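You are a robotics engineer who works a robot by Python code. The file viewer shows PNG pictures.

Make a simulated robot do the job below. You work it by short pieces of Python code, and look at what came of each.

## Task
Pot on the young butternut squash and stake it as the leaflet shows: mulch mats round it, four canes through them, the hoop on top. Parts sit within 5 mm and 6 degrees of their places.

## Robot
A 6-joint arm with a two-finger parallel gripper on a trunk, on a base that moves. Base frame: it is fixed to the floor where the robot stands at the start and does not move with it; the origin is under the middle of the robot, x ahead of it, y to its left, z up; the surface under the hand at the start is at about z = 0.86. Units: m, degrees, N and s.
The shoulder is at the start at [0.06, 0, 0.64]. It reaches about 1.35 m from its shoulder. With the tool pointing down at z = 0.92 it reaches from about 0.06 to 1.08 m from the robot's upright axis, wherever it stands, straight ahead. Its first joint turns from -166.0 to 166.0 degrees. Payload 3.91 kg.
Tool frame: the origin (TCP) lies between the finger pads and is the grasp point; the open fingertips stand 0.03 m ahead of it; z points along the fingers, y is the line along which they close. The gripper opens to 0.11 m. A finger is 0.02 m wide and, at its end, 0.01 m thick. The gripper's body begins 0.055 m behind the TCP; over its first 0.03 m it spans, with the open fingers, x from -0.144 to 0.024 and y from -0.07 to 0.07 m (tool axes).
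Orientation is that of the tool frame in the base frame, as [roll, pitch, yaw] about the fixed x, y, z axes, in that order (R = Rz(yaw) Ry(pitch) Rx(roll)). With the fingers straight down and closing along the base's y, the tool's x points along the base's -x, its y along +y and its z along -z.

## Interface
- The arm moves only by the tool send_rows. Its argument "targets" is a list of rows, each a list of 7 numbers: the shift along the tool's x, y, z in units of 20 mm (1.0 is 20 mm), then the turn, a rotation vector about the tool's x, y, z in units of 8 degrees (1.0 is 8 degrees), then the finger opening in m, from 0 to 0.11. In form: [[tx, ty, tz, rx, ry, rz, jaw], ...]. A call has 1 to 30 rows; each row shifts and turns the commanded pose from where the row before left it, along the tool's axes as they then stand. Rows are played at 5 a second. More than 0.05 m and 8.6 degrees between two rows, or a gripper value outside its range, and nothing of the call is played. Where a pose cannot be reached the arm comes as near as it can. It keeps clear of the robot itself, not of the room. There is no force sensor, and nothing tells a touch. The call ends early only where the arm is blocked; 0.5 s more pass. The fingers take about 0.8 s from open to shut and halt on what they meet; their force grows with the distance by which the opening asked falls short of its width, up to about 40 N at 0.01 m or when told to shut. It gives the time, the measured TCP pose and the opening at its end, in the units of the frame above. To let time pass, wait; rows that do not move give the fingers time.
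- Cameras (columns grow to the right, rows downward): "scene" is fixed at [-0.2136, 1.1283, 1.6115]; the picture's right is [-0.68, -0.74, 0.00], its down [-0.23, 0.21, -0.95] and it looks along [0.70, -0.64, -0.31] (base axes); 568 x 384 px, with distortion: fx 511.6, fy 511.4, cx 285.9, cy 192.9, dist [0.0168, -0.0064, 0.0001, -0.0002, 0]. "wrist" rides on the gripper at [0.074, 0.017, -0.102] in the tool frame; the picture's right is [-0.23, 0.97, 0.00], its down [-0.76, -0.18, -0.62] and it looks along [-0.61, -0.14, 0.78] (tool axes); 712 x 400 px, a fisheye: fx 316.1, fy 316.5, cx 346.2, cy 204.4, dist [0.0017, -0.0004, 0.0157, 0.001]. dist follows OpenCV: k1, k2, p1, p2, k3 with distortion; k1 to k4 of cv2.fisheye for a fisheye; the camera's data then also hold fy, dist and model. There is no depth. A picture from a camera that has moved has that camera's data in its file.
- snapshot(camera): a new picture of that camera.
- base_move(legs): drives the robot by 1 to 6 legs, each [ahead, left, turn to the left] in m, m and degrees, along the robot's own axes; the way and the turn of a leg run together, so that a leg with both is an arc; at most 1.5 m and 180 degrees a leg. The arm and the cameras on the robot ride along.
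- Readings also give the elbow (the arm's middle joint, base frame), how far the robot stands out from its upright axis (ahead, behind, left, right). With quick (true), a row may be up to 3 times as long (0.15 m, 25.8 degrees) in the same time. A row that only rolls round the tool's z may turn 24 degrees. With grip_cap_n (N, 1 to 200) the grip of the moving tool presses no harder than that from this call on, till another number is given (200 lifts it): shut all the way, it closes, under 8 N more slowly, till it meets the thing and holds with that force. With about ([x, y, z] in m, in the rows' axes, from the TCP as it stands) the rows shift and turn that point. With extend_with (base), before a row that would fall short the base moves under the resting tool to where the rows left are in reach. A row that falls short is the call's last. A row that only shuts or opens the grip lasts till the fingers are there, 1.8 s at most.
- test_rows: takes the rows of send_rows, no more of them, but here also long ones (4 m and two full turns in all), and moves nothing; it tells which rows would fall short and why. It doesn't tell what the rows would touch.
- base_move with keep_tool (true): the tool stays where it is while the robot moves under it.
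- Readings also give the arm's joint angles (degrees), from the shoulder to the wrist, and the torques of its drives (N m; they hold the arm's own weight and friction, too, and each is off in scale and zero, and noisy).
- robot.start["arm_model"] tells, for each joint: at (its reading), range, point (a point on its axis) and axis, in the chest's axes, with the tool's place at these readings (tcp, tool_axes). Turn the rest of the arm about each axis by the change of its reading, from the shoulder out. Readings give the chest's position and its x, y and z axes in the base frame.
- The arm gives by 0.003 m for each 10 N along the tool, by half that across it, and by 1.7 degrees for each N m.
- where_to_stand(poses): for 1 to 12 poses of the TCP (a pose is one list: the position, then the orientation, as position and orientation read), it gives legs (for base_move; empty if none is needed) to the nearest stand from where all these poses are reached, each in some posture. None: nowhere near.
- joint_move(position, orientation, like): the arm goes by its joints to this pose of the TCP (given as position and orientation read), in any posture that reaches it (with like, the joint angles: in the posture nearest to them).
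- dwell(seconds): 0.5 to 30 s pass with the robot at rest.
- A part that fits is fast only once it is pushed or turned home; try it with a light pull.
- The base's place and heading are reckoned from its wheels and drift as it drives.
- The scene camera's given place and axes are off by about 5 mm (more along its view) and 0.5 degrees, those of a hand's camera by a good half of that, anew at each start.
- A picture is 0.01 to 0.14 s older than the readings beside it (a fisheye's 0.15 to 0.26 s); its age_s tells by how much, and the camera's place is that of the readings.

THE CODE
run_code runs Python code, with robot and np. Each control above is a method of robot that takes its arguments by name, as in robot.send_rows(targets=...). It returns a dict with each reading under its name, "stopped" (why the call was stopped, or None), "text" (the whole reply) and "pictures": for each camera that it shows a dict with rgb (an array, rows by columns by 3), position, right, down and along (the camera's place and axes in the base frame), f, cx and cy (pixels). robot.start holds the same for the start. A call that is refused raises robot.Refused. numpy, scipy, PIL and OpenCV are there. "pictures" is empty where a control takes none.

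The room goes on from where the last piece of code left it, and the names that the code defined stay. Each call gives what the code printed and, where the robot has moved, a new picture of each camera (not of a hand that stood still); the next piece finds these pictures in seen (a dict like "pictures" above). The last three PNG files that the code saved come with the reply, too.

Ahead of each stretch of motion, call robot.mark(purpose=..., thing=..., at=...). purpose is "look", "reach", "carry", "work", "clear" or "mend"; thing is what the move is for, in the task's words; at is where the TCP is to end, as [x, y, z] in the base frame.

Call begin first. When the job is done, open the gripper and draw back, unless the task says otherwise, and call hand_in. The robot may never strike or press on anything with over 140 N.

Request:
begin()

```text
The code runs in /workdir/runs/start0.
clock: 0.0
position: [0.5231, -0.1868, 1.1262]
orientation: [179.9, 0.0, 179.9]
width: 0.11
joint angles: [22.1, -8.7, 0.0, 93.0, 0.1, 95.5, -22.1]
joint torques: [-3.48, -15.34, 1.91, -18.2, -0.17, 0.25, -0.24]
elbow: [0.0194, 0.0151, 1.23]
robot x, y, heading: [0.003, 0.0022, 0.2]
stands out: [0.669, 0.305, 0.305, 0.305]
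chest position: [0.062, -0.0006, 0.6394]
chest axes: [[1.0, 0.0, -0.0022], [0.0, 1.0, 0.0005], [0.0022, -0.0005, 1.0]]
at 0 s; pictures: scene, wrist
```

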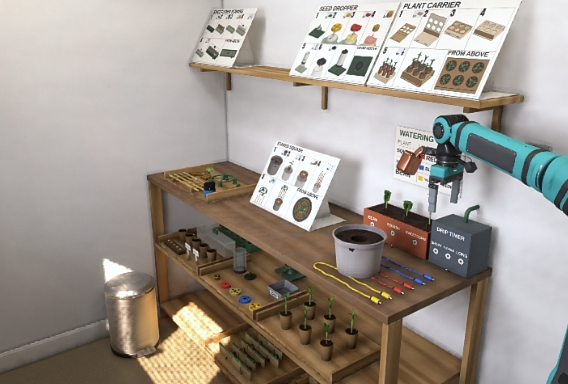

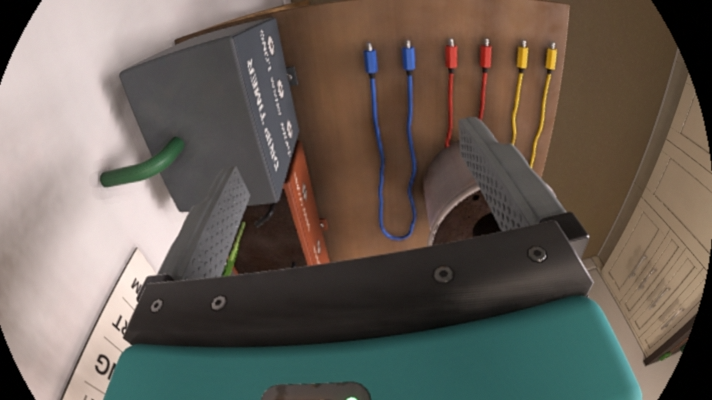

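```python
import numpy as np, cv2
from PIL import Image
print(robot.start.keys())
for k,v in robot.start.items():
    if k not in('pictures',): print(k, v)
for k,p in robot.start['pictures'].items():
    print(k,{a:b for a,b in p.items() if a!='rgb'})
def crop(rgb,box,s,name):
    x0,y0,x1,y1=box
    im=Image.fromarray(rgb[y0:y1,x0:x1]).resize((int((x1-x0)*s),int((y1-y0)*s)),Image.LANCZOS); im.save(name)
sc=robot.start['pictures']['scene']['rgb']
crop(sc,(0,0,568,384),3,'a.png')
crop(sc,(240,130,360,240),9,'b.png')
crop(sc,(145,150,270,215),10,'c.png')
```

```text
dict_keys(['stopped', 'text', 'clock', 'position', 'orientation', 'width', 'joint angles', 'joint torques', 'elbow', 'robot x, y, heading', 'stands out', 'chest position', 'chest axes', 'pictures', 'arm_model'])
stopped None
text clock: 0.0
position: [0.5231, -0.1868, 1.1262]
orientation: [179.9, 0.0, 179.9]
width: 0.11
joint angles: [22.1, -8.7, 0.0, 93.0, 0.1, 95.5, -22.1]
joint torques: [-3.48, -15.34, 1.91, -18.2, -0.17, 0.25, -0.24]
elbow: [0.0194, 0.0151, 1.23]
robot x, y, heading: [0.003, 0.0022, 0.2]
stands out: [0.669, 0.305, 0.305, 0.305]
chest position: [0.062, -0.0006, 0.6394]
chest axes: [[1.0, 0.0, -0.0022], [0.0, 1.0, 0.0005], [0.0022, -0.0005, 1.0]]
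clock 0.0
position [0.5231, -0.1868, 1.1262]
orientation [179.9, 0.0, 179.9]
width 0.11
joint angles [22.1, -8.7, 0.0, 93.0, 0.1, 95.5, -22.1]
joint torques [-3.48, -15.34, 1.91, -18.2, -0.17, 0.25, -0.24]
elbow [0.0194, 0.0151, 1.23]
robot x, y, heading [0.003, 0.0022, 0.2]
stands out [0.669, 0.305, 0.305, 0.305]
chest position [0.062, -0.0006, 0.6394]
chest axes [[1.0, 0.0, -0.0022], [0.0, 1.0, 0.0005], [0.0022, -0.0005, 1.0]]
arm_model {'at': [22.07, -8.67, 0.0, 93.01, 0.1, 95.52, -22.07], 'range': [[-164.0, 164.0], [-84.0, 118.0], [0.0, 0.0], [2.0, 147.0], [-164.0, 164.0], [-115.0, 115.0], [-172.0, 172.0]], 'point': [[-0.0011, 0.0002, -0.1493], [-0.0014, 0.0003, 0.0007], [-0.0266, 0.0105, 0.1764], [-0.0431, 0.017, 0.5936], [0.114, -0.0467, 0.6572], [0.457, -0.1858, 0.6948], [0.4574, -0.1858, 0.6248]], 'axis': [[0.0022, -0.0005, -1.0], [0.3757, 0.9267, 0.0004], [0.0, 0.0, 0.0], [0.3757, 0.9267, 0.0004], [0.922, -0.3738, 0.1009], [0.3756, 0.9268, 0.0021], [0.0052, 0.0001, -1.0]], 'slides': [False, False, False, False, False, False, False], 'tcp': [0.4581, -0.1858, 0.4898], 'tool_axes': [[-1.0, -0.0002, -0.0052], [-0.0002, 1.0, 0.0001], [0.0052, 0.0001, -1.0]]}
scene {'position': array([-0.2136,  1.1283,  1.6115]), 'right': array([-0.6769, -0.7361,  0.    ]), 'down': array([-0.2293,  0.2109, -0.9502]), 'along': array([ 0.6994, -0.6432, -0.3116]), 'f': 511.6, 'cx': 285.9, 'cy': 192.9, 'fy': 511.4, 'dist': array([ 0.0168, -0.0064,  0.0001, -0.0002,  0.    ]), 'model': 'radial', 'age_s': 0.119}
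wrist {'position': array([ 0.4489, -0.1697,  1.2298]), 'right': array([0.2272, 0.9739, 0.0021]), 'down': array([ 0.7597, -0.1786,  0.6253]), 'along': array([ 0.6093, -0.1405, -0.7804]), 'f': 316.1, 'cx': 346.2, 'cy': 204.4, 'fy': 316.5, 'dist': array([ 0.0017, -0.0004,  0.0157,  0.001 ]), 'model': 'fisheye', 'age_s': 0.224}
at 0 s; pictures: a.png, b.png, c.png
```

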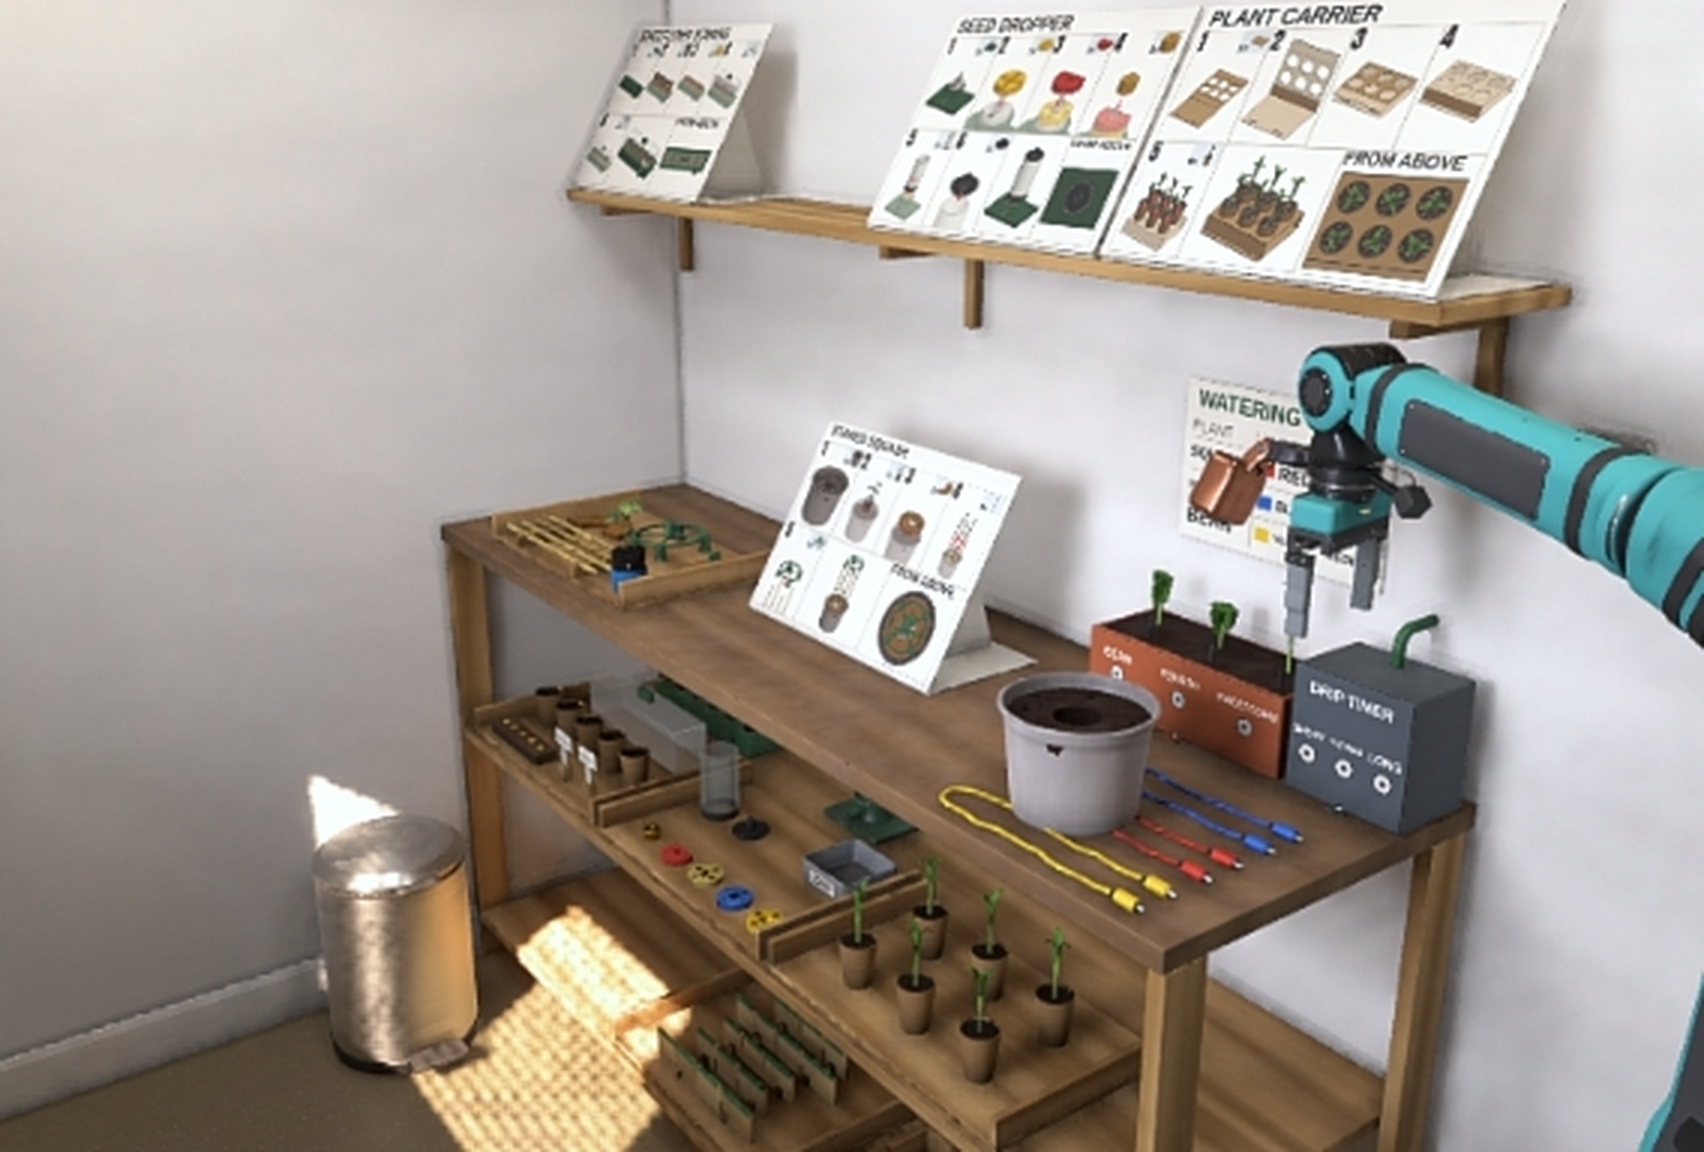

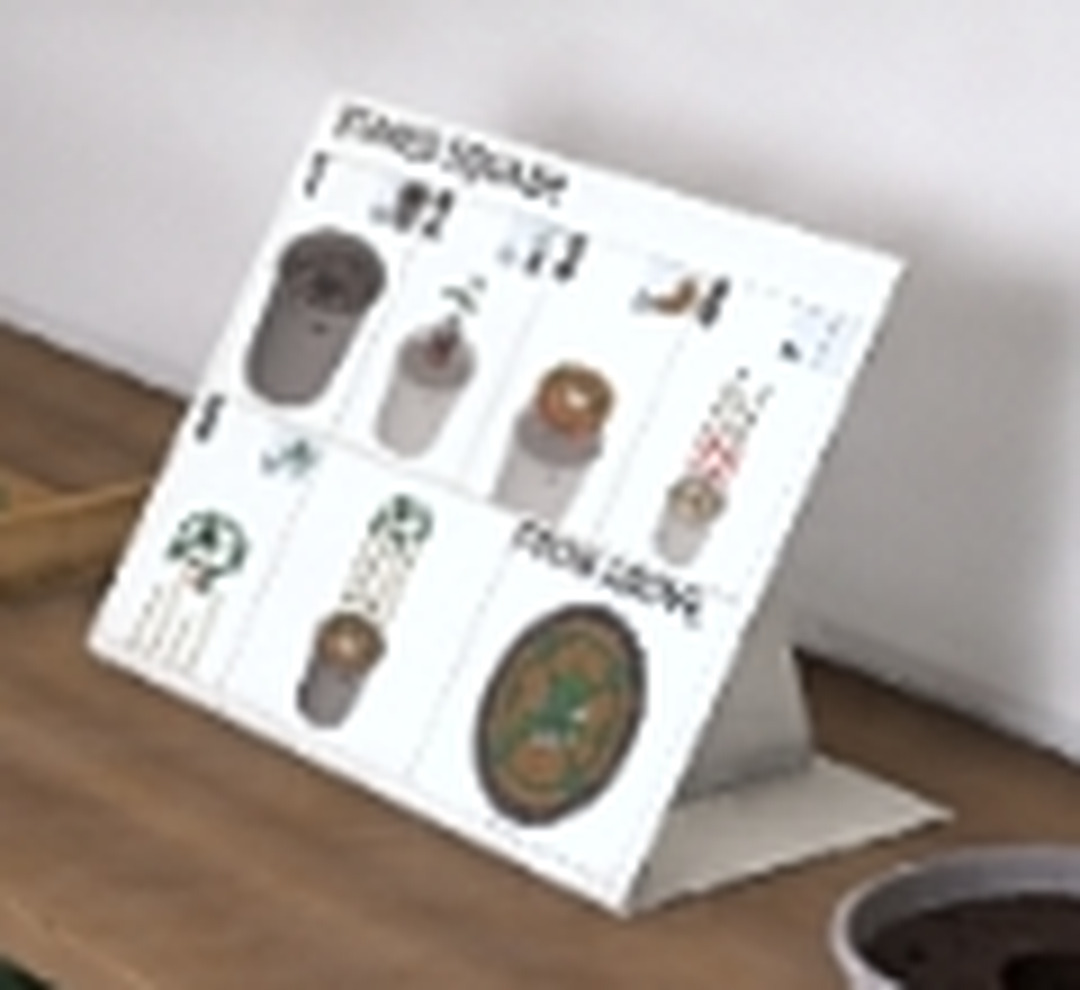

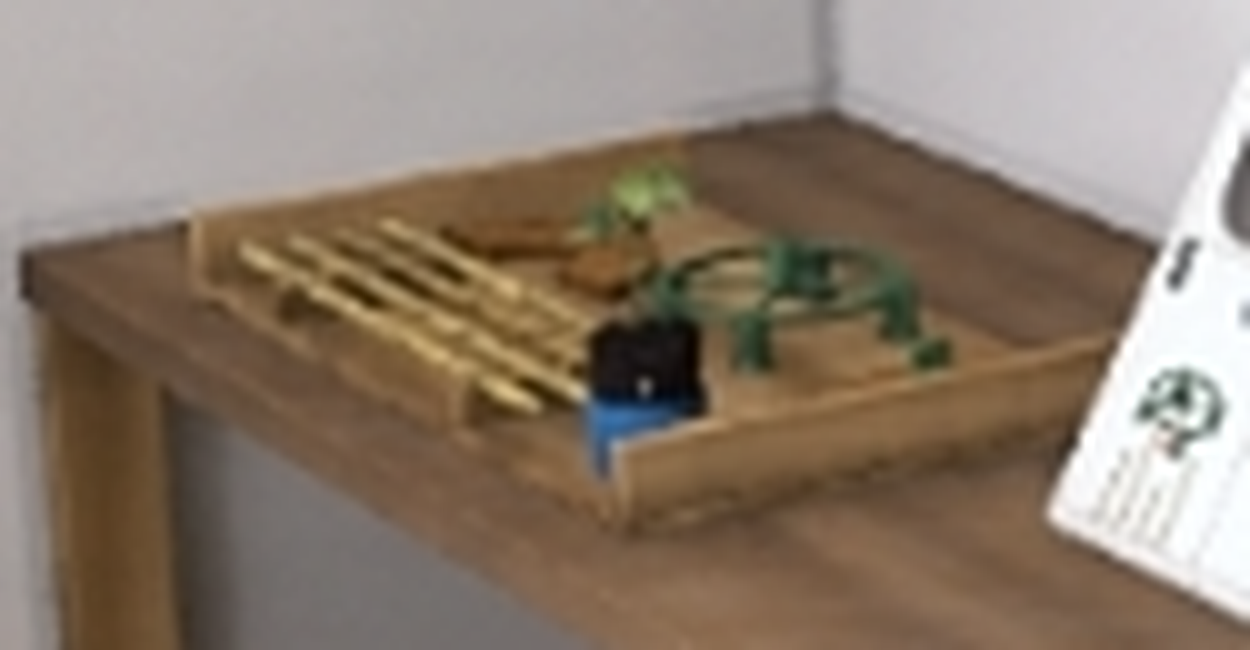

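```python
from scipy.spatial.transform import Rotation as Rot
def Kd(p):
    return np.array([[p['f'],0,p['cx']],[0,p['fy'],p['cy']],[0,0,1.]]), np.array(p['dist'],float)
def camR(p):
    R=np.array([p['right'],p['down'],p['along']],float).T
    u,_,vt=np.linalg.svd(R); return u@vt
def rays(p,uv):
    K,d=Kd(p); uv=np.array(uv,float).reshape(-1,1,2)
    if p['model']=='fisheye':
        x=(uv[:,0,0]-K[0,2])/K[0,0]; y=(uv[:,0,1]-K[1,2])/K[1,1]
        td=np.hypot(x,y); t=td.copy()
        for _ in range(20):
            f=t*(1+d[0]*t**2+d[1]*t**4+d[2]*t**6+d[3]*t**8)-td
            t-=f/(1+3*d[0]*t**2+5*d[1]*t**4+7*d[2]*t**6+9*d[3]*t**8)
        s=np.sin(t)/np.maximum(td,1e-9)
        r=np.c_[x*s,y*s,np.cos(t)]
    else:
        n=cv2.undistortPoints(uv,K,d).reshape(-1,2); r=np.c_[n,np.ones(len(n))]
        r/=np.linalg.norm(r,axis=1)[:,None]
    return r@camR(p).T
def proj(p,X):
    K,d=Kd(p); X=np.array(X,float).reshape(-1,3); c=(X-p['position'])@camR(p)
    if p['model']=='fisheye':
        rr=np.hypot(c[:,0],c[:,1]); t=np.arctan2(rr,c[:,2]); td=t*(1+d[0]*t**2+d[1]*t**4+d[2]*t**6+d[3]*t**8)
        s=td/np.maximum(rr,1e-12); return np.c_[K[0,0]*c[:,0]*s+K[0,2],K[1,1]*c[:,1]*s+K[1,2]]
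    return cv2.projectPoints(c,np.zeros(3),np.zeros(3),K,d)[0].reshape(-1,2)
def onz(p,uv,z):
    r=rays(p,uv); t=(z-p['position'][2])/r[:,2]; return p['position']+r*t[:,None]
def tri(obs):
    A=np.zeros((3,3));b=np.zeros(3);L=[]
    for p,uv in obs:
        r=rays(p,[uv])[0];M=np.eye(3)-np.outer(r,r);A+=M;b+=M@p['position'];L.append((M,p['position']))
    X=np.linalg.solve(A,b); return X,[round(float(np.linalg.norm(M@(X-o))),4) for M,o in L]
np.set_printoptions(precision=4,suppress=True,linewidth=160)
S0=robot.start['pictures']['scene'];W0=robot.start['pictures']['wrist']
def s3(x,y): return ((x+.5)/3-.5,(y+.5)/3-.5)
for n,xy in dict(near_front=(1165,952),near_back=(1474,803),far_front=(443,526),far_back=(686,484),leaf_l=(750,605),leaf_r=(929,694),leaf_b=(1035,661),tray_fr=(622,608),tray_fl=(494,540),potbase_front=(1075,836),timer=(1398,833),trough=(1281,781)).items():
    print(n,onz(S0,[s3(*xy)],0.86))
for n,xy in dict(bin_base=(405,1075),binl=(335,1045),wall_base=(10,1130),wallb2=(325,1020)).items():
    print(n,onz(S0,[s3(*xy)],0.0))
for z in (0.95,0.97,1.0): print(z,onz(S0,[s3(998,700),s3(1162,712),s3(1080,672),s3(1080,738),s3(1080,716)],z))
print(onz(W0,[(568,6),(176,41),(370,45),(551,43),(398,238)],0.86))
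crop(sc,(320,205,440,310),9,'b.png')
crop(W0['rgb'],(0,0,712,400),2,'a.png')
```

```text
near_front [[0.4924 0.1036 0.86  ]]
near_back [[ 0.4476 -0.388   0.86  ]]
far_front [[ 2.1907 -0.0906  0.86  ]]
far_back [[ 2.1389 -0.58    0.86  ]]
leaf_l [[ 1.494  -0.2211  0.86  ]]
leaf_r [[ 1.0666 -0.1712  0.86  ]]
leaf_b [[ 1.0521 -0.3596  0.86  ]]
tray_fr [[ 1.6122 -0.0725  0.86  ]]
tray_fl [[ 2.054  -0.1127  0.86  ]]
potbase_front [[ 0.6907 -0.0091  0.86  ]]
timer [[ 0.4676 -0.2629  0.86  ]]
trough [[ 0.6194 -0.2811  0.86  ]]
bin_base [[1.9401 0.1926 0.    ]]
binl [[2.1017 0.2424 0.    ]]
wall_base [[2.239  0.7228 0.    ]]
wallb2 [[2.1854 0.2228 0.    ]]
0.95 [[ 0.8488 -0.0599  0.95  ]
 [ 0.7043 -0.1669  0.95  ]
 [ 0.8414 -0.1932  0.95  ]
 [ 0.7203 -0.0467  0.95  ]
 [ 0.7579 -0.0922  0.95  ]]
0.97 [[ 0.8166 -0.024   0.97  ]
 [ 0.6766 -0.1278  0.97  ]
 [ 0.8095 -0.1533  0.97  ]
 [ 0.692  -0.0112  0.97  ]
 [ 0.7285 -0.0553  0.97  ]]
1.0 [[ 0.7685  0.0299  1.    ]
 [ 0.635  -0.069   1.    ]
 [ 0.7617 -0.0933  1.    ]
 [ 0.6497  0.0421  1.    ]
 [ 0.6844  0.      1.    ]]
[[ 0.4926  0.1049  0.86  ]
 [ 0.4411 -0.3807  0.86  ]
 [ 0.5175 -0.1571  0.86  ]
 [ 0.5411  0.0775  0.86  ]
 [ 0.8269 -0.1687  0.86  ]]
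at 0 s; pictures: b.png, a.png
```

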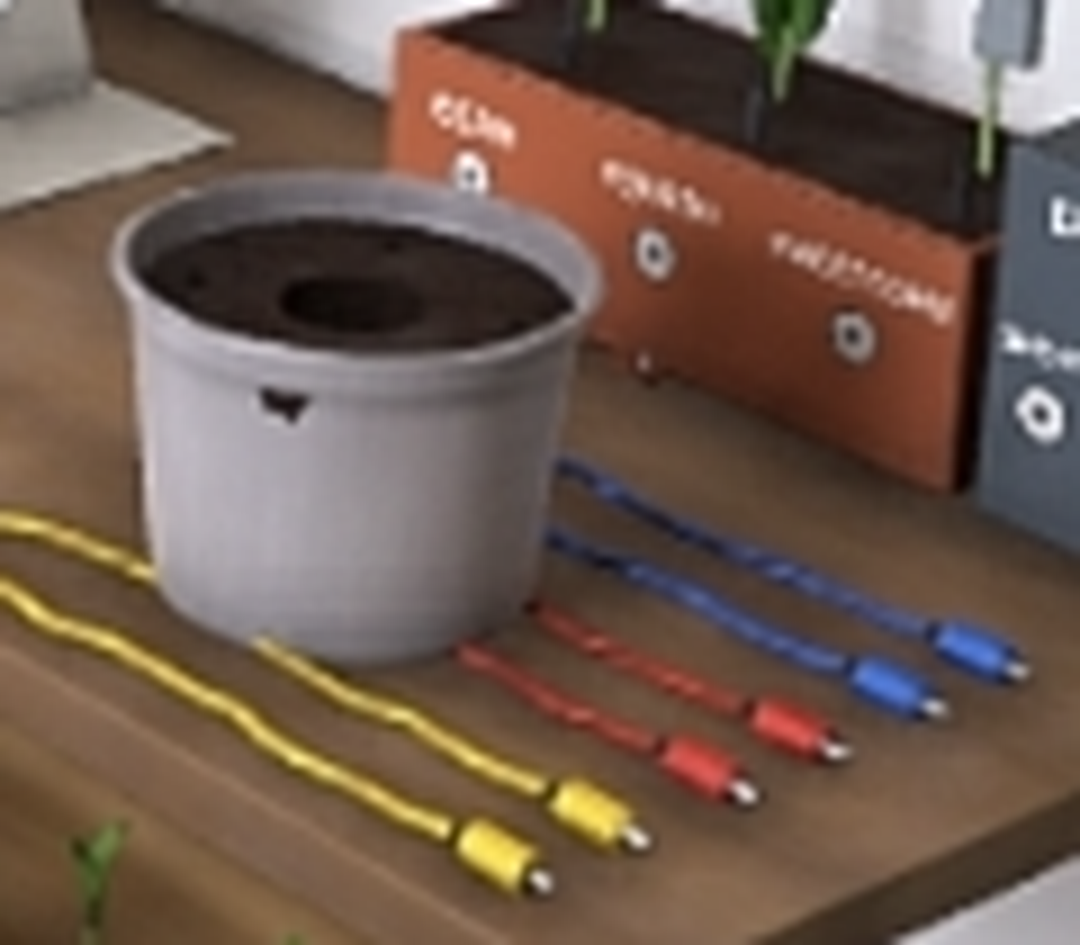

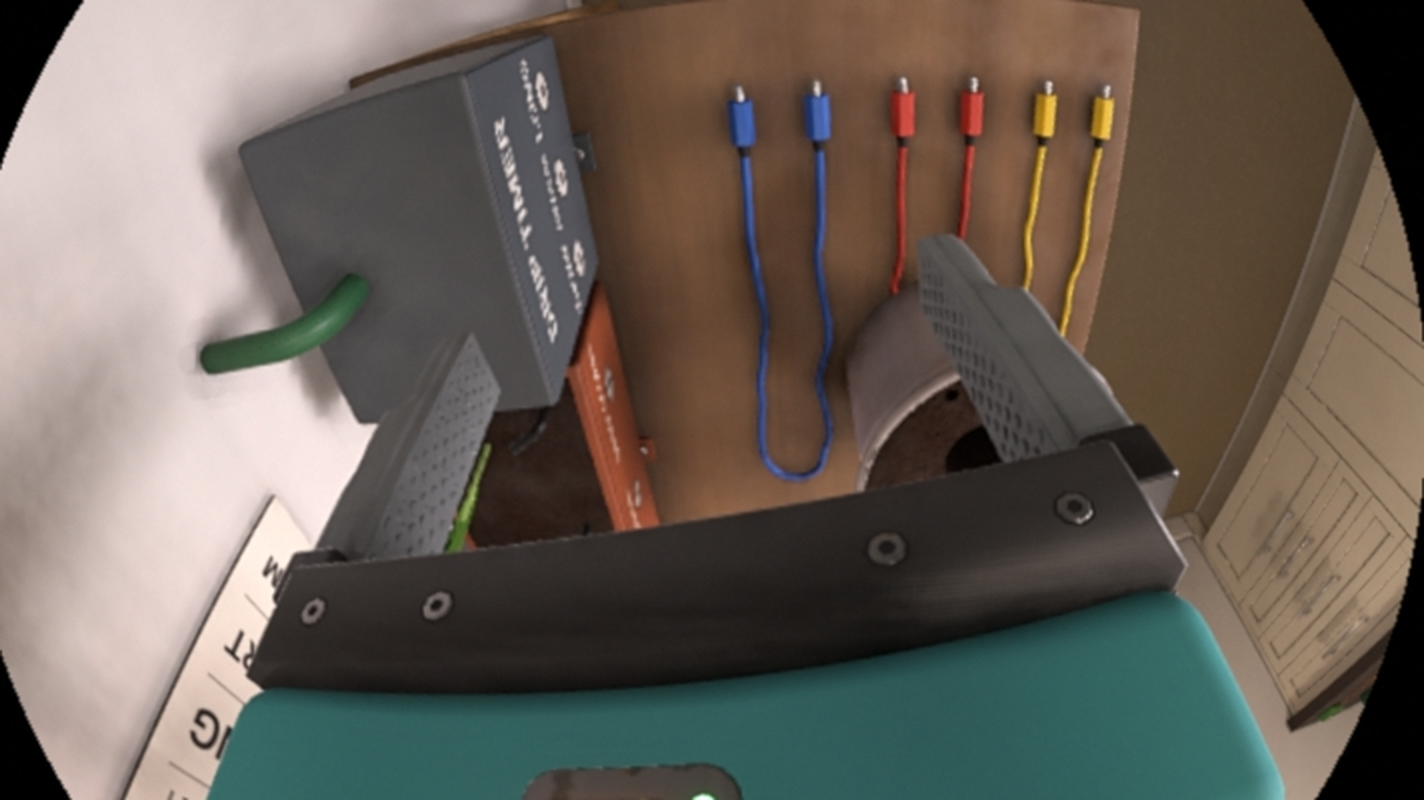

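```python
O=np.array([0.4925,0.104,0]); U=np.array([0.9935,-0.1135,0]); V=np.array([0.1135,0.9935,0]); Z=np.array([0,0,1.])
def toB(X): X=np.array(X)-O; return np.c_[X@U,X@V,X[...,2]]
def onplane(p,uv,P,n):
    r=rays(p,uv); t=((P-p['position'])@n)/(r@n); return p['position']+r*t[:,None]
def s2(x,y): return ((x+.5)/2-.5,(y+.5)/2-.5)
print('floor wrist',onz(W0,[s2(1355,100),s2(1200,515),s2(1205,545),s2(1290,715),s2(1175,545)],0))
wallP=O-0.51*V
print('shelf wall pts',toB(onplane(S0,[s3(1572,290),s3(1490,400),s3(975,328),s3(686,268)],wallP,V)))
for z in (1.40,1.42,1.45): print(z,toB(onz(S0,[s3(1572,290),s3(1440,308),s3(568,192)],z)))
print('bench pts',toB(onz(S0,[s3(*q) for q in [(1165,952),(1474,803),(443,526),(686,484),(750,605),(929,694),(1035,661),(622,608),(494,540)]],0.86)))
# leaflet top corners lie in planes u=const
for q,u in (((833,421),1.032),((1022,476),0.602)):
    print(toB(onplane(S0,[s3(*q)],O+u*U,U)))
# lower trays front
for z in (0.55,0.6,0.65): print(z,toB(onz(S0,[s3(470,730),s3(600,826),s3(755,960),s3(997,1150)],z)))
print('bin',toB(onz(S0,[s3(405,1075),s3(335,1045),s3(470,1040),s3(440,1065)],0)))
print('plant',toB(onz(S0,[(145+64.5,150+47)],0.865)))
for z in (0.87,0.885): print('canes',toB(onz(S0,[(145+24,150+24.5),(145+53.5,150+40),(145+38,150+21.5),(145+78,150+29),(145+52,150+23.5),(145+60,150+27)],z)))
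```

```text
floor wrist [[0.7965 1.5318 0.    ]
 [2.379  1.4209 0.    ]
 [2.6219 1.5534 0.    ]
 [6.8636 4.7972 0.    ]
 [2.5442 1.3549 0.    ]]
shelf wall pts [[-0.0069 -0.51    1.4131]
 [ 0.0636 -0.51    1.2934]
 [ 0.8824 -0.51    1.2652]
 [ 1.7142 -0.51    1.272 ]]
1.4 [[ 0.0464 -0.6052  1.4   ]
 [ 0.0503 -0.3832  1.4   ]
 [ 1.9581 -0.3967  1.4   ]]
1.42 [[-0.0353 -0.4593  1.42  ]
 [-0.0318 -0.2583  1.42  ]
 [ 1.6956 -0.2705  1.42  ]]
1.45 [[-0.1579 -0.2405  1.45  ]
 [-0.1549 -0.071   1.45  ]
 [ 1.3019 -0.0813  1.45  ]]
bench pts [[-0.0001 -0.0004  0.86  ]
 [ 0.0112 -0.4939  0.86  ]
 [ 1.7092 -0.0006  0.86  ]
 [ 1.7134 -0.4927  0.86  ]
 [ 1.0319 -0.2093  0.86  ]
 [ 0.6016 -0.2083  0.86  ]
 [ 0.6086 -0.3971  0.86  ]
 [ 1.1325 -0.0483  0.86  ]
 [ 1.576  -0.038   0.86  ]]
[[ 1.0319 -0.3629  1.1206]]
[[ 0.602  -0.3559  1.1253]]
0.55 [[1.5234 0.0524 0.55  ]
 [1.0736 0.0358 0.55  ]
 [0.6289 0.0452 0.55  ]
 [0.1759 0.0354 0.55  ]]
0.6 [[1.4131 0.0941 0.6   ]
 [0.9845 0.0782 0.6   ]
 [0.5608 0.0872 0.6   ]
 [0.1291 0.0779 0.6   ]]
0.65 [[1.3028 0.1358 0.65  ]
 [0.8954 0.1207 0.65  ]
 [0.4927 0.1293 0.65  ]
 [0.0823 0.1204 0.65  ]]
bin [[1.4281 0.2524 0.    ]
 [1.5831 0.3201 0.    ]
 [1.4573 0.1246 0.    ]
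 [1.4196 0.1941 0.    ]]
plant [[ 1.179  -0.0858  0.865 ]]
canes [[ 1.6183 -0.0829  0.87  ]
 [ 1.2888 -0.0862  0.87  ]
 [ 1.6284 -0.167   0.87  ]
 [ 1.3804 -0.2699  0.87  ]
 [ 1.5495 -0.2096  0.87  ]
 [ 1.4663 -0.213   0.87  ]]
canes [[ 1.569  -0.0623  0.885 ]
 [ 1.2462 -0.0655  0.885 ]
 [ 1.5789 -0.1446  0.885 ]
 [ 1.3359 -0.2455  0.885 ]
 [ 1.5017 -0.1864  0.885 ]
 [ 1.4201 -0.1897  0.885 ]]
at 0 s; pictures: none, as the robot has not moved
```

```python
LOG=[]  # all wrist/scene pictures with readings
def keep(r,name):
    LOG.append((name,r)); return r
def show(r):
    print(r['stopped'],'pos',r['position'],'ori',r['orientation'],'w',r['width'],'base',r['robot x, y, heading']); print(' j',r['joint angles'],'tq',r['joint torques'])
robot.mark(purpose="reach",thing="young butternut squash",at=[1.66,-0.11,1.0])
r=keep(robot.base_move(legs=[[0.08,0.6,-6.7]]),'b1'); show(r); print(r['text'])
```

```text
None pos [0.6062, 0.3512, 1.129] ori [179.7, 0.1, 173.6] w 0.11 base [0.1098, 0.5989, -6.5]
 j [20.4, -8.2, 0.0, 92.8, -0.6, 95.5, -20.4] tq [-3.62, -16.58, 2.06, -18.22, -0.14, 0.12, -0.31]
clock: 3.5
position: [0.6062, 0.3512, 1.129]
orientation: [179.7, 0.1, 173.6]
width: 0.11
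joint angles: [20.4, -8.2, 0.0, 92.8, -0.6, 95.5, -20.4]
joint torques: [-3.62, -16.58, 2.06, -18.22, -0.14, 0.12, -0.31]
elbow: [0.1331, 0.6065, 1.2318]
robot x, y, heading: [0.1098, 0.5989, -6.5]
stands out: [0.667, 0.306, 0.304, 0.307]
chest position: [0.1616, 0.5833, 0.6423]
chest axes: [[0.9938, -0.1112, 0.008], [0.1111, 0.9937, 0.011], [-0.0091, -0.01, 0.9999]]
at 4 s; pictures: scene, wrist
```

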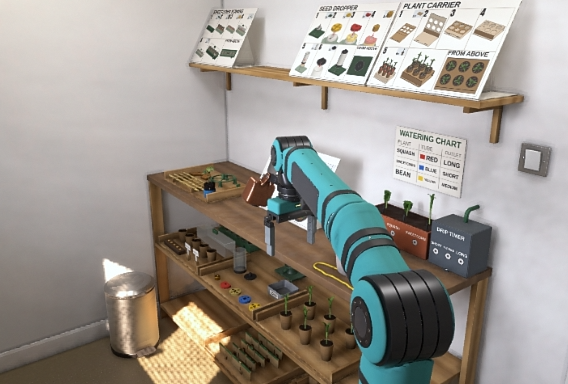

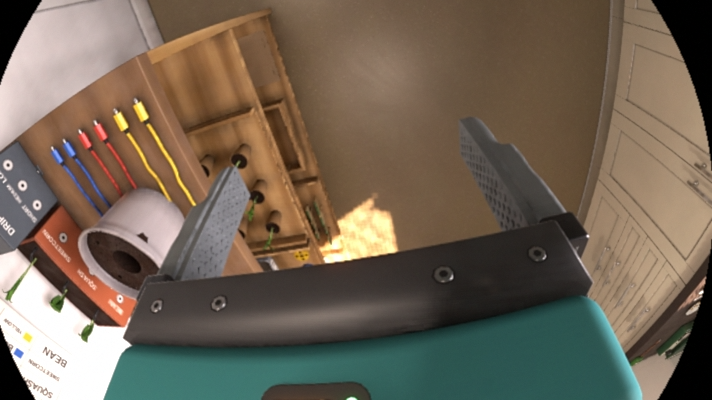

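```python
def leg_to(r,xy,head):
    x,y,h=r['robot x, y, heading']; d=np.array(xy[:2])-[x,y]; th=np.radians(head-h); a=np.radians(h)+th/2
    k=1 if abs(th)<1e-6 else (th/2)/np.sin(th/2)
    return [float(k*(d[0]*np.cos(a)+d[1]*np.sin(a))),float(k*(-d[0]*np.sin(a)+d[1]*np.cos(a))),float(head-h)]
L=leg_to(r,O+0.45*U+0.43*V,-96.5); print(L)
r=keep(robot.base_move(legs=[L]),'b2'); show(r)
crop(r['pictures']['wrist']['rgb'],(0,0,712,400),2,'a.png')
```

```text
[0.710727184171992, 0.681591347442449, -90.0]
None pos [0.7805, -0.0445, 1.1269] ori [179.9, 0.0, 86.6] w 0.11 base [0.9909, 0.4696, -93.5]
 j [22.1, -8.7, 0.0, 93.0, 0.1, 95.6, -22.1] tq [-3.92, -14.87, 2.22, -18.1, -0.11, -0.06, -0.29]
Traceback (most recent call last):
  File "code5", line 8, in <module>
    crop(r['pictures']['wrist']['rgb'],(0,0,712,400),2,'a.png')
         ~~~~~~~~~~~~~^^^^^^^^^
KeyError: 'wrist'
at 9 s; pictures: scene, wrist
```

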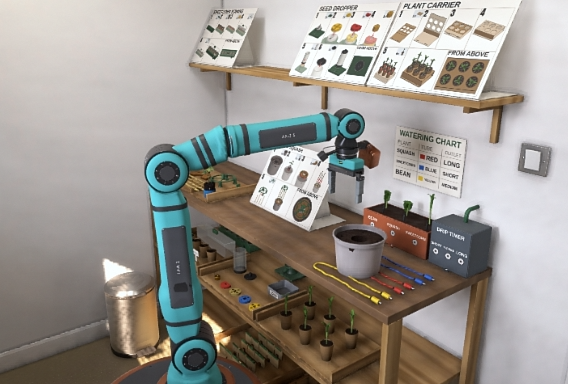

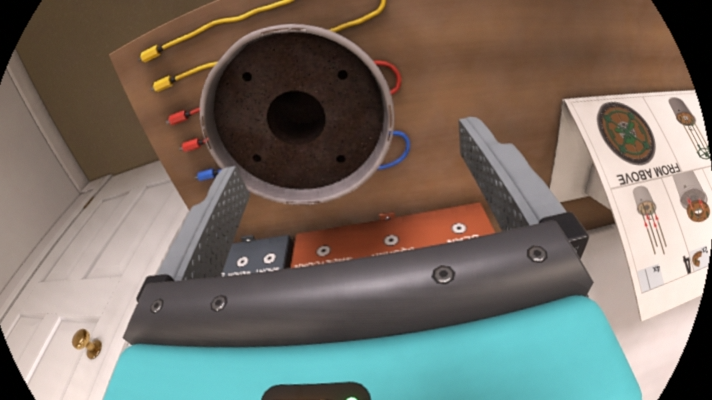

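```python
PICS={}
def snap(name,cam='wrist'):
    r=robot.snapshot(camera=cam); p=r['pictures'][cam]; p['r']={k:v for k,v in r.items() if k not in('pictures',)}; PICS[name]=p; return p
p=snap('pot0'); print(p['r']['text']); print({a:b for a,b in p.items() if a not in('rgb','r')})
crop(p['rgb'],(180,10,420,220),5,'a.png')
im=Image.fromarray(p['rgb'][80:330,540:712]).rotate(180).resize((172*5,250*5),Image.LANCZOS); im.save('b.png')
print(toB(onz(p,[(110,54),(564,98)],0.86)))
```

```text
taken
{'position': array([0.8006, 0.0275, 1.2291]), 'right': array([ 0.9588, -0.284 ,  0.0011]), 'down': array([-0.2228, -0.7495,  0.6233]), 'along': array([-0.1762, -0.5979, -0.782 ]), 'f': 316.1, 'cx': 346.2, 'cy': 204.4, 'fy': 316.5, 'dist': array([ 0.0017, -0.0004,  0.0157,  0.001 ]), 'model': 'fisheye', 'age_s': 0.217}
[[-0.0027 -0.0224  0.86  ]
 [ 0.597  -0.1968  0.86  ]]
at 9 s; pictures: a.png, b.png
```

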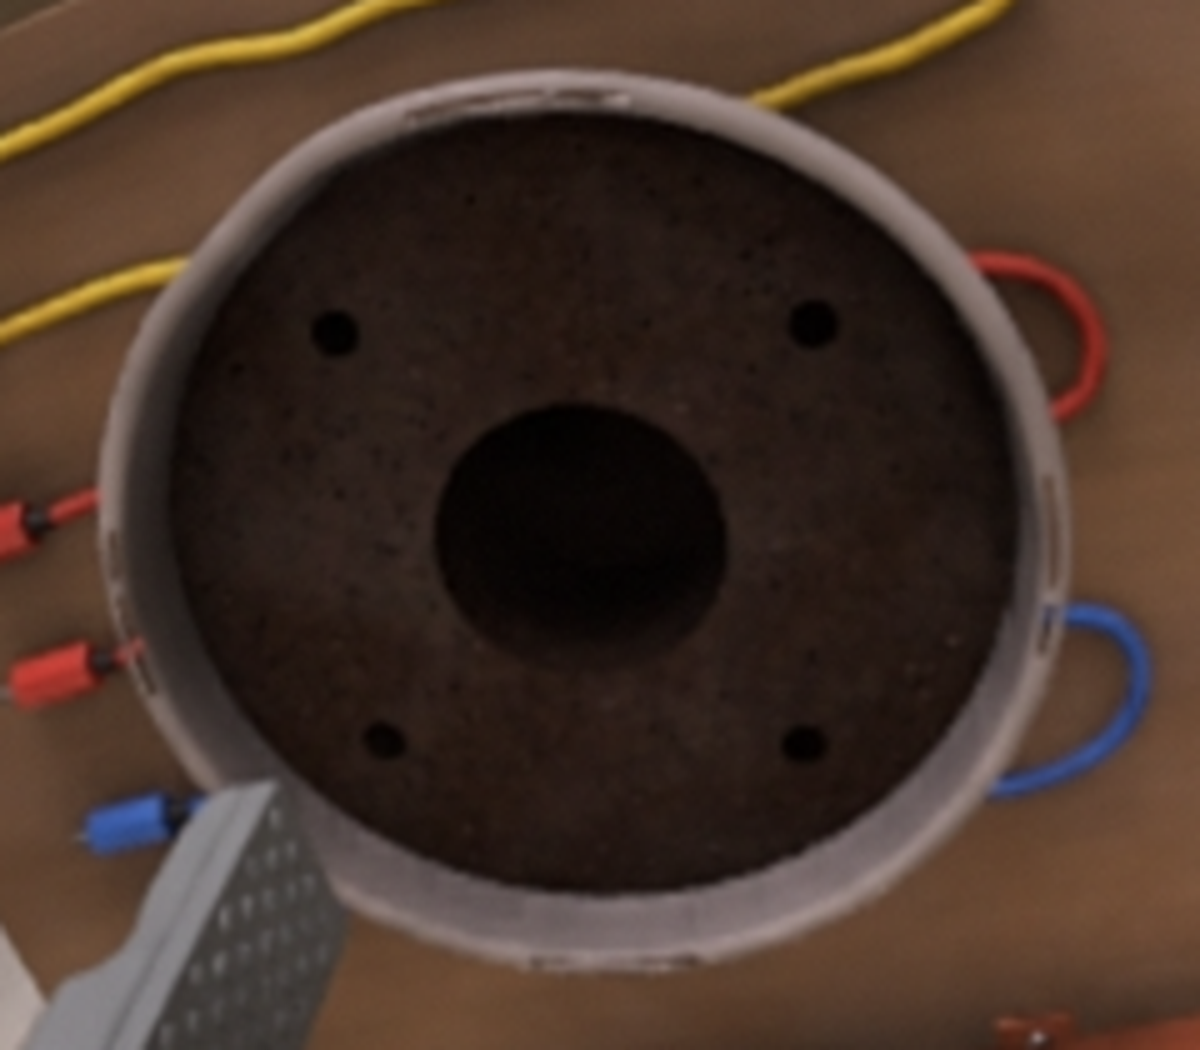

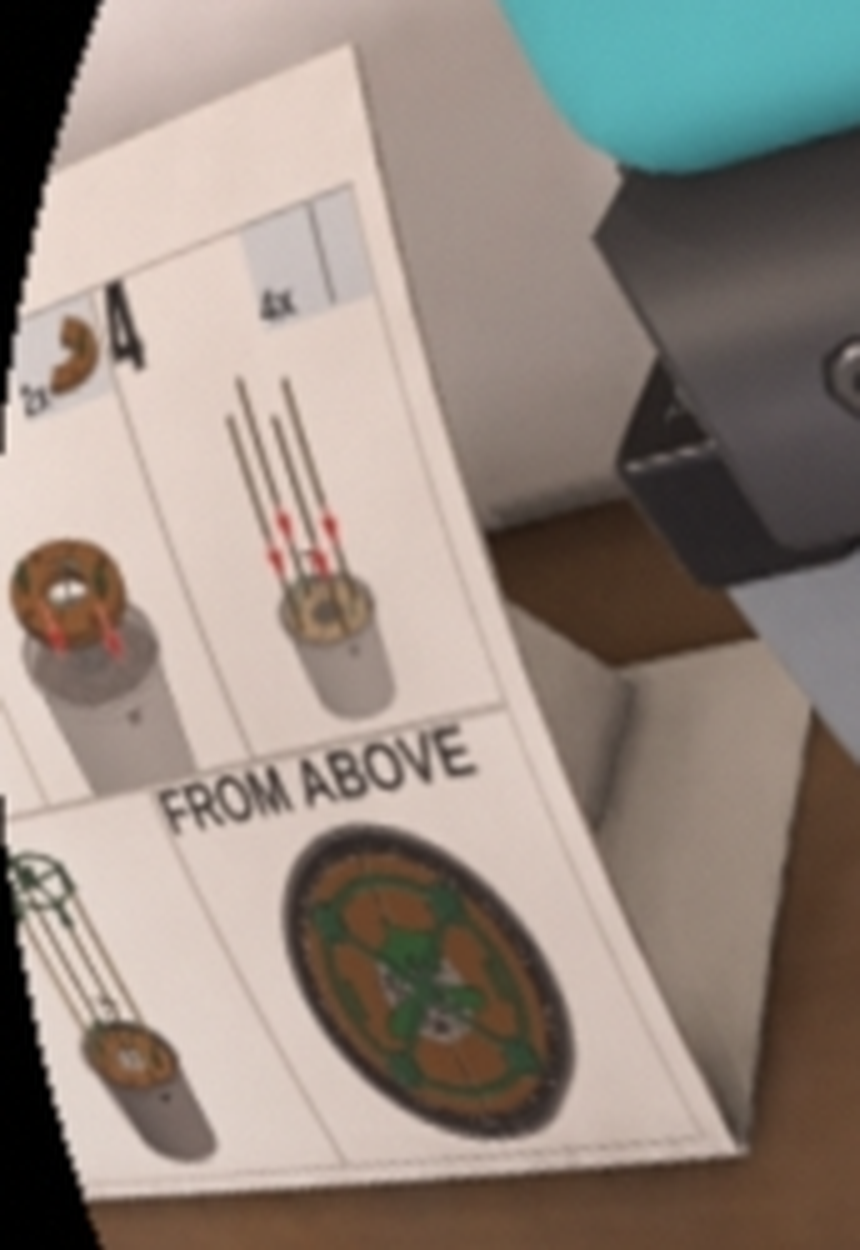

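```python
p=PICS['pot0']
def c5(x,y): return (180+(x+.5)/5-.5,10+(y+.5)/5-.5)
H0uv=[c5(335,333),c5(813,323),c5(803,744),c5(384,741)]
for z in (0.95,0.96,0.97):
    H=onz(p,H0uv,z); print(z,H[:,:2].ravel(),np.linalg.norm(H-np.roll(H,1,0),axis=1),H.mean(0))
robot.mark(purpose="reach",thing="young butternut squash",at=[1.66,-0.05,1.0])
r=keep(robot.base_move(legs=[[0.0,0.38,0]]),'b3'); show(r)
```

```text
0.95 [ 0.6929 -0.0164  0.7763 -0.0433  0.7488 -0.1268  0.6656 -0.0998] [0.0877 0.0876 0.0879 0.0875] [ 0.7209 -0.0716  0.95  ]
0.96 [ 0.6968 -0.0148  0.7771 -0.0407  0.7507 -0.1213  0.6705 -0.0952] [0.0846 0.0844 0.0848 0.0844] [ 0.7238 -0.068   0.96  ]
0.97 [ 0.7006 -0.0132  0.778  -0.0382  0.7526 -0.1157  0.6753 -0.0907] [0.0815 0.0813 0.0816 0.0812] [ 0.7266 -0.0645  0.97  ]
None pos [1.155, -0.0668, 1.1255] ori [179.9, 0.0, 86.8] w 0.11 base [1.3702, 0.4446, -93.1]
 j [22.1, -8.6, 0.0, 93.0, 0.1, 95.6, -22.1] tq [-3.08, -15.68, 2.38, -18.45, -0.06, 0.15, -0.33]
at 11 s; pictures: scene, wrist
```

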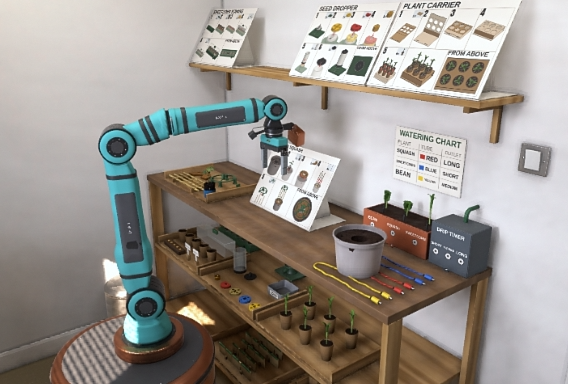

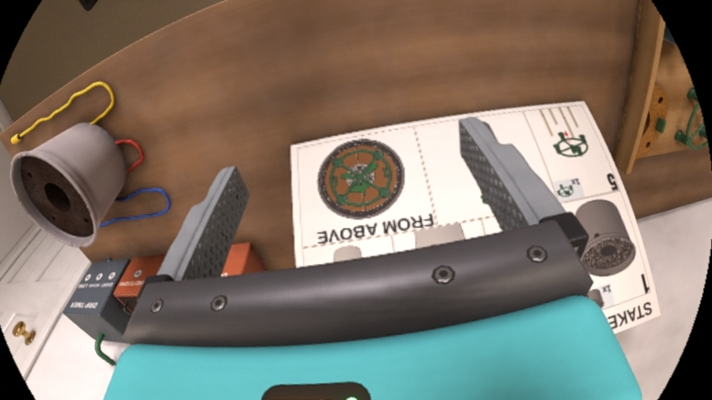

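```python
CUR=r
p=snap('st0')
def RofO(o): return Rot.from_euler('xyz',o,degrees=True).as_matrix()
def OofR(R): return Rot.from_matrix(R).as_euler('xyz',degrees=True)
def pose(r): return np.array(r['position']),RofO(r['orientation'])
P,R=pose(CUR)
print('cam in tool',R.T@(p['position']-P)); print(R.T@camR(p))
lf=onz(p,[(291,145),(583,101)],0.86); print(lf,np.linalg.norm(lf[0]-lf[1]))
U2=(lf[1]-lf[0]);U2/=np.linalg.norm(U2);V2=np.cross(Z,U2); print(U2,V2)
def rectify(p,P0,ex,ey,w,h,res,interp=cv2.INTER_CUBIC):
    nx,ny=int(w/res),int(h/res); gx,gy=np.meshgrid(np.arange(nx)*res,np.arange(ny)*res)
    X=P0+gx.reshape(-1,1)*ex+gy.reshape(-1,1)*ey; uv=proj(p,X).astype(np.float32)
    return cv2.remap(p['rgb'],uv[:,0].reshape(ny,nx),uv[:,1].reshape(ny,nx),interp)
up=-0.5*V2+0.866*Z
Image.fromarray(rectify(p,lf[1]+0.31*up+0.01*U2,-U2,-up,0.45,0.32,0.0003)).save('a.png')
print('pot holes',tri([(p,(57,197)),(PICS['pot0'],(296,117))]))
print('tray',onz(p,[(631,172),(665,25),(660,125),(695,120)],0.865))
```

```text
cam in tool [ 0.0733  0.0161 -0.1044]
[[-0.227  -0.7617 -0.6069]
 [ 0.9739 -0.1776 -0.1414]
 [-0.0001 -0.6231  0.7821]]
[[ 1.0509 -0.1601  0.86  ]
 [ 1.4758 -0.1906  0.86  ]] 0.42596604877486016
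[ 0.9974 -0.0716 -0.    ] [ 0.0716  0.9974 -0.    ]
pot holes (array([ 0.7279, -0.0634,  0.9709]), [0.0003, 0.0003])
tray [[ 1.618  -0.3484  0.865 ]
 [ 1.634  -0.0842  0.865 ]
 [ 1.6678 -0.2584  0.865 ]
 [ 1.7783 -0.2643  0.865 ]]
at 11 s; pictures: a.png
```

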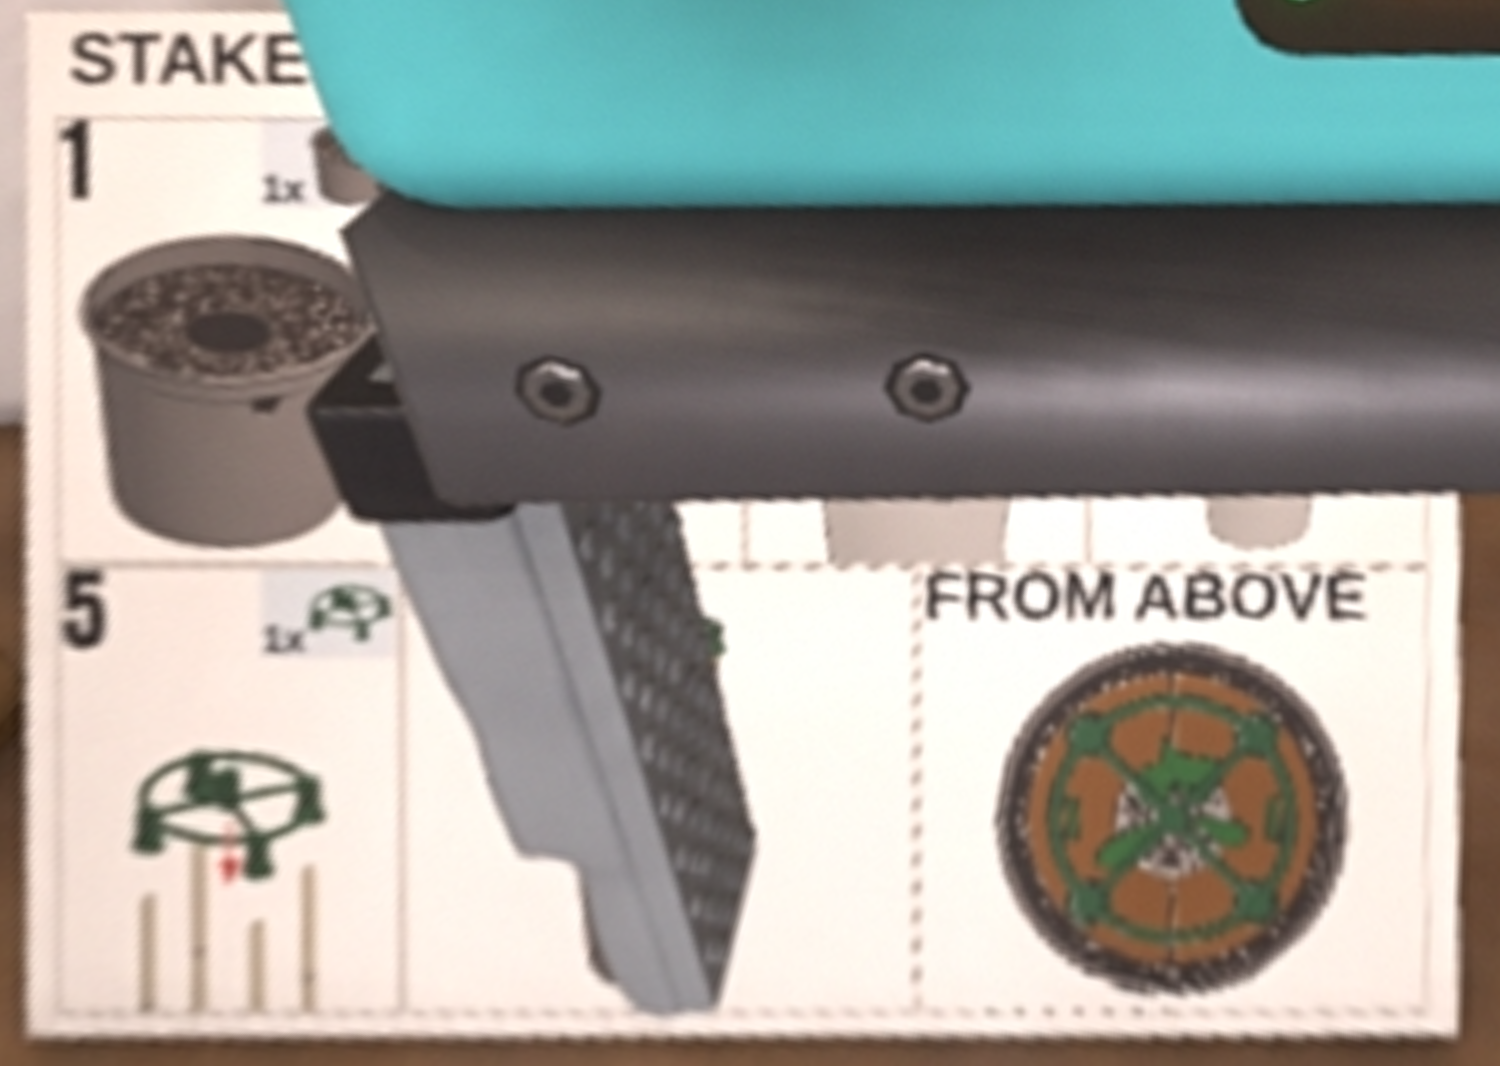

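```python
from scipy.spatial.transform import Slerp, RotationSpline
from scipy.interpolate import CubicSpline, PchipInterpolator
def toolR(head,tilt=0.,roll=0.):
    # head: heading (deg) of tool -x with the tool down; tilt: fingers lean toward that heading
    return (Rot.from_euler('z',head,degrees=True)*Rot.from_euler('y',-tilt,degrees=True)*Rot.from_euler('x',roll,degrees=True)).as_matrix()@np.diag([-1.,1,-1])
def rows_from(poses,jaws):
    rows=[]
    for (P0,R0),(P1,R1),j in zip(poses[:-1],poses[1:],jaws):
        rows.append([*map(float,R0.T@(P1-P0)/0.02),*map(float,Rot.from_matrix(R0.T@R1).as_rotvec(degrees=True)/8),float(j)])
    return rows
def path(start,wps,vmax=0.04,wmax=7.5,blend=0.0,ease=True,nmin=1):
    # piecewise straight path with rounded corners, eased at both ends
    W=[start]+list(wps); Ps=[];Rs=[]
    L=[max(np.linalg.norm(b[0]-a[0])/vmax,np.degrees(Rot.from_matrix(a[1].T@b[1]).magnitude())/wmax,1e-3) for a,b in zip(W[:-1],W[1:])]
    T=np.r_[0,np.cumsum(L)]; sl=Slerp(T,Rot.from_matrix([w[1] for w in W])); PP=np.array([w[0] for w in W])
    def raw(t):
        t=np.clip(t,0,T[-1]); return np.c_[[np.interp(t,T,PP[:,i]) for i in range(3)]].T, sl(t)
    def at(t):
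        h=min(blend,t,T[-1]-t)
        if h<=1e-6: a,b=raw(np.array([t])); return a[0],b[0].as_matrix()
        a,b=raw(t+np.linspace(-h,h,21)); return a.mean(0),b.mean().as_matrix()
    if ease:
        n=max(nmin,int(np.ceil(T[-1]+1.5)) if T[-1]>0.6 else 1); w=np.ones(n)
        if n>=4: w[0]=w[-1]=0.45; w[1]=w[-2]=0.8
        elif n==3: w[0]=w[-1]=0.6
        s=np.cumsum(w)/w.sum()*T[-1]
    else:
        n=max(nmin,int(np.ceil(T[-1]))); s=np.arange(1,n+1)/n*T[-1]
    return [start]+[at(t) for t in s]
CMD=None; JAW=0.11
def go(wps,jaw=None,vmax=0.04,wmax=7.5,blend=0.0,test=False,jaw_span=(0,1),ease=True,nmin=1,**kw):
    global CMD,JAW,CUR
    ps=path(CMD,wps,vmax,wmax,blend,ease,nmin); n=len(ps)-1
    j1=JAW if jaw is None else jaw
    f=np.clip((np.arange(1,n+1)/n-jaw_span[0])/(jaw_span[1]-jaw_span[0]),0,1); jaws=JAW+(j1-JAW)*f
    # keep each change of the opening above 3 mm
    last=JAW
    for i in range(n):
        if abs(jaws[i]-last)<0.004 and f[i]<1: jaws[i]=last
        elif abs(j1-jaws[i])<0.004: jaws[i]=j1
        last=jaws[i]
    rows=rows_from(ps,jaws)
    if test:
        print(n,'rows'); 
        if n<=30: print(robot.test_rows(targets=rows)['text'])
        return ps
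    for k in range(0,n,30):
        r=robot.send_rows(targets=rows[k:k+30],**kw); CUR=r
        if r['stopped']: print('STOPPED',r['text']); CMD=pose(r); JAW=float(jaws[min(k+29,n-1)]); return r
    CMD=ps[-1]; JAW=j1; LOG.append(('go',r)); show(r)
    P,R=pose(r); print(' n',n,'err mm',(P-CMD[0])*1000,'deg',Rot.from_matrix(R@CMD[1].T).as_rotvec(degrees=True))
    return r
CMD=pose(CUR)
print(OofR(toolR(-93.2)),CUR['orientation'])
tgt=(np.array([1.275,-0.125,1.115]),toolR(-86,38))
go([tgt],test=True)
robot.mark(purpose="look",thing="leaflet",at=tgt[0].tolist())
r=go([tgt])
p=snap('leaf')
Image.fromarray(rectify(p,lf[1]+0.31*up+0.01*U2,-U2,-up,0.45,0.32,0.00025)).save('a.png')
```

```text
[180.    0.   86.8] [179.9, 0.0, 86.8]
7 rows
every row is in reach
None pos [1.2763, -0.1245, 1.1151] ori [180.0, 37.8, 93.9] w 0.11 base [1.37, 0.4447, -93.1]
 j [11.3, -19.1, 0.0, 107.3, 13.4, 56.0, -22.3] tq [-3.46, -6.19, 2.18, -20.17, 0.0, -0.73, -0.2]
 n 7 err mm [1.3 0.5 0.1] deg [ 0.1995  0.0138 -0.1   ]
at 14 s; pictures: scene, wrist, a.png
```

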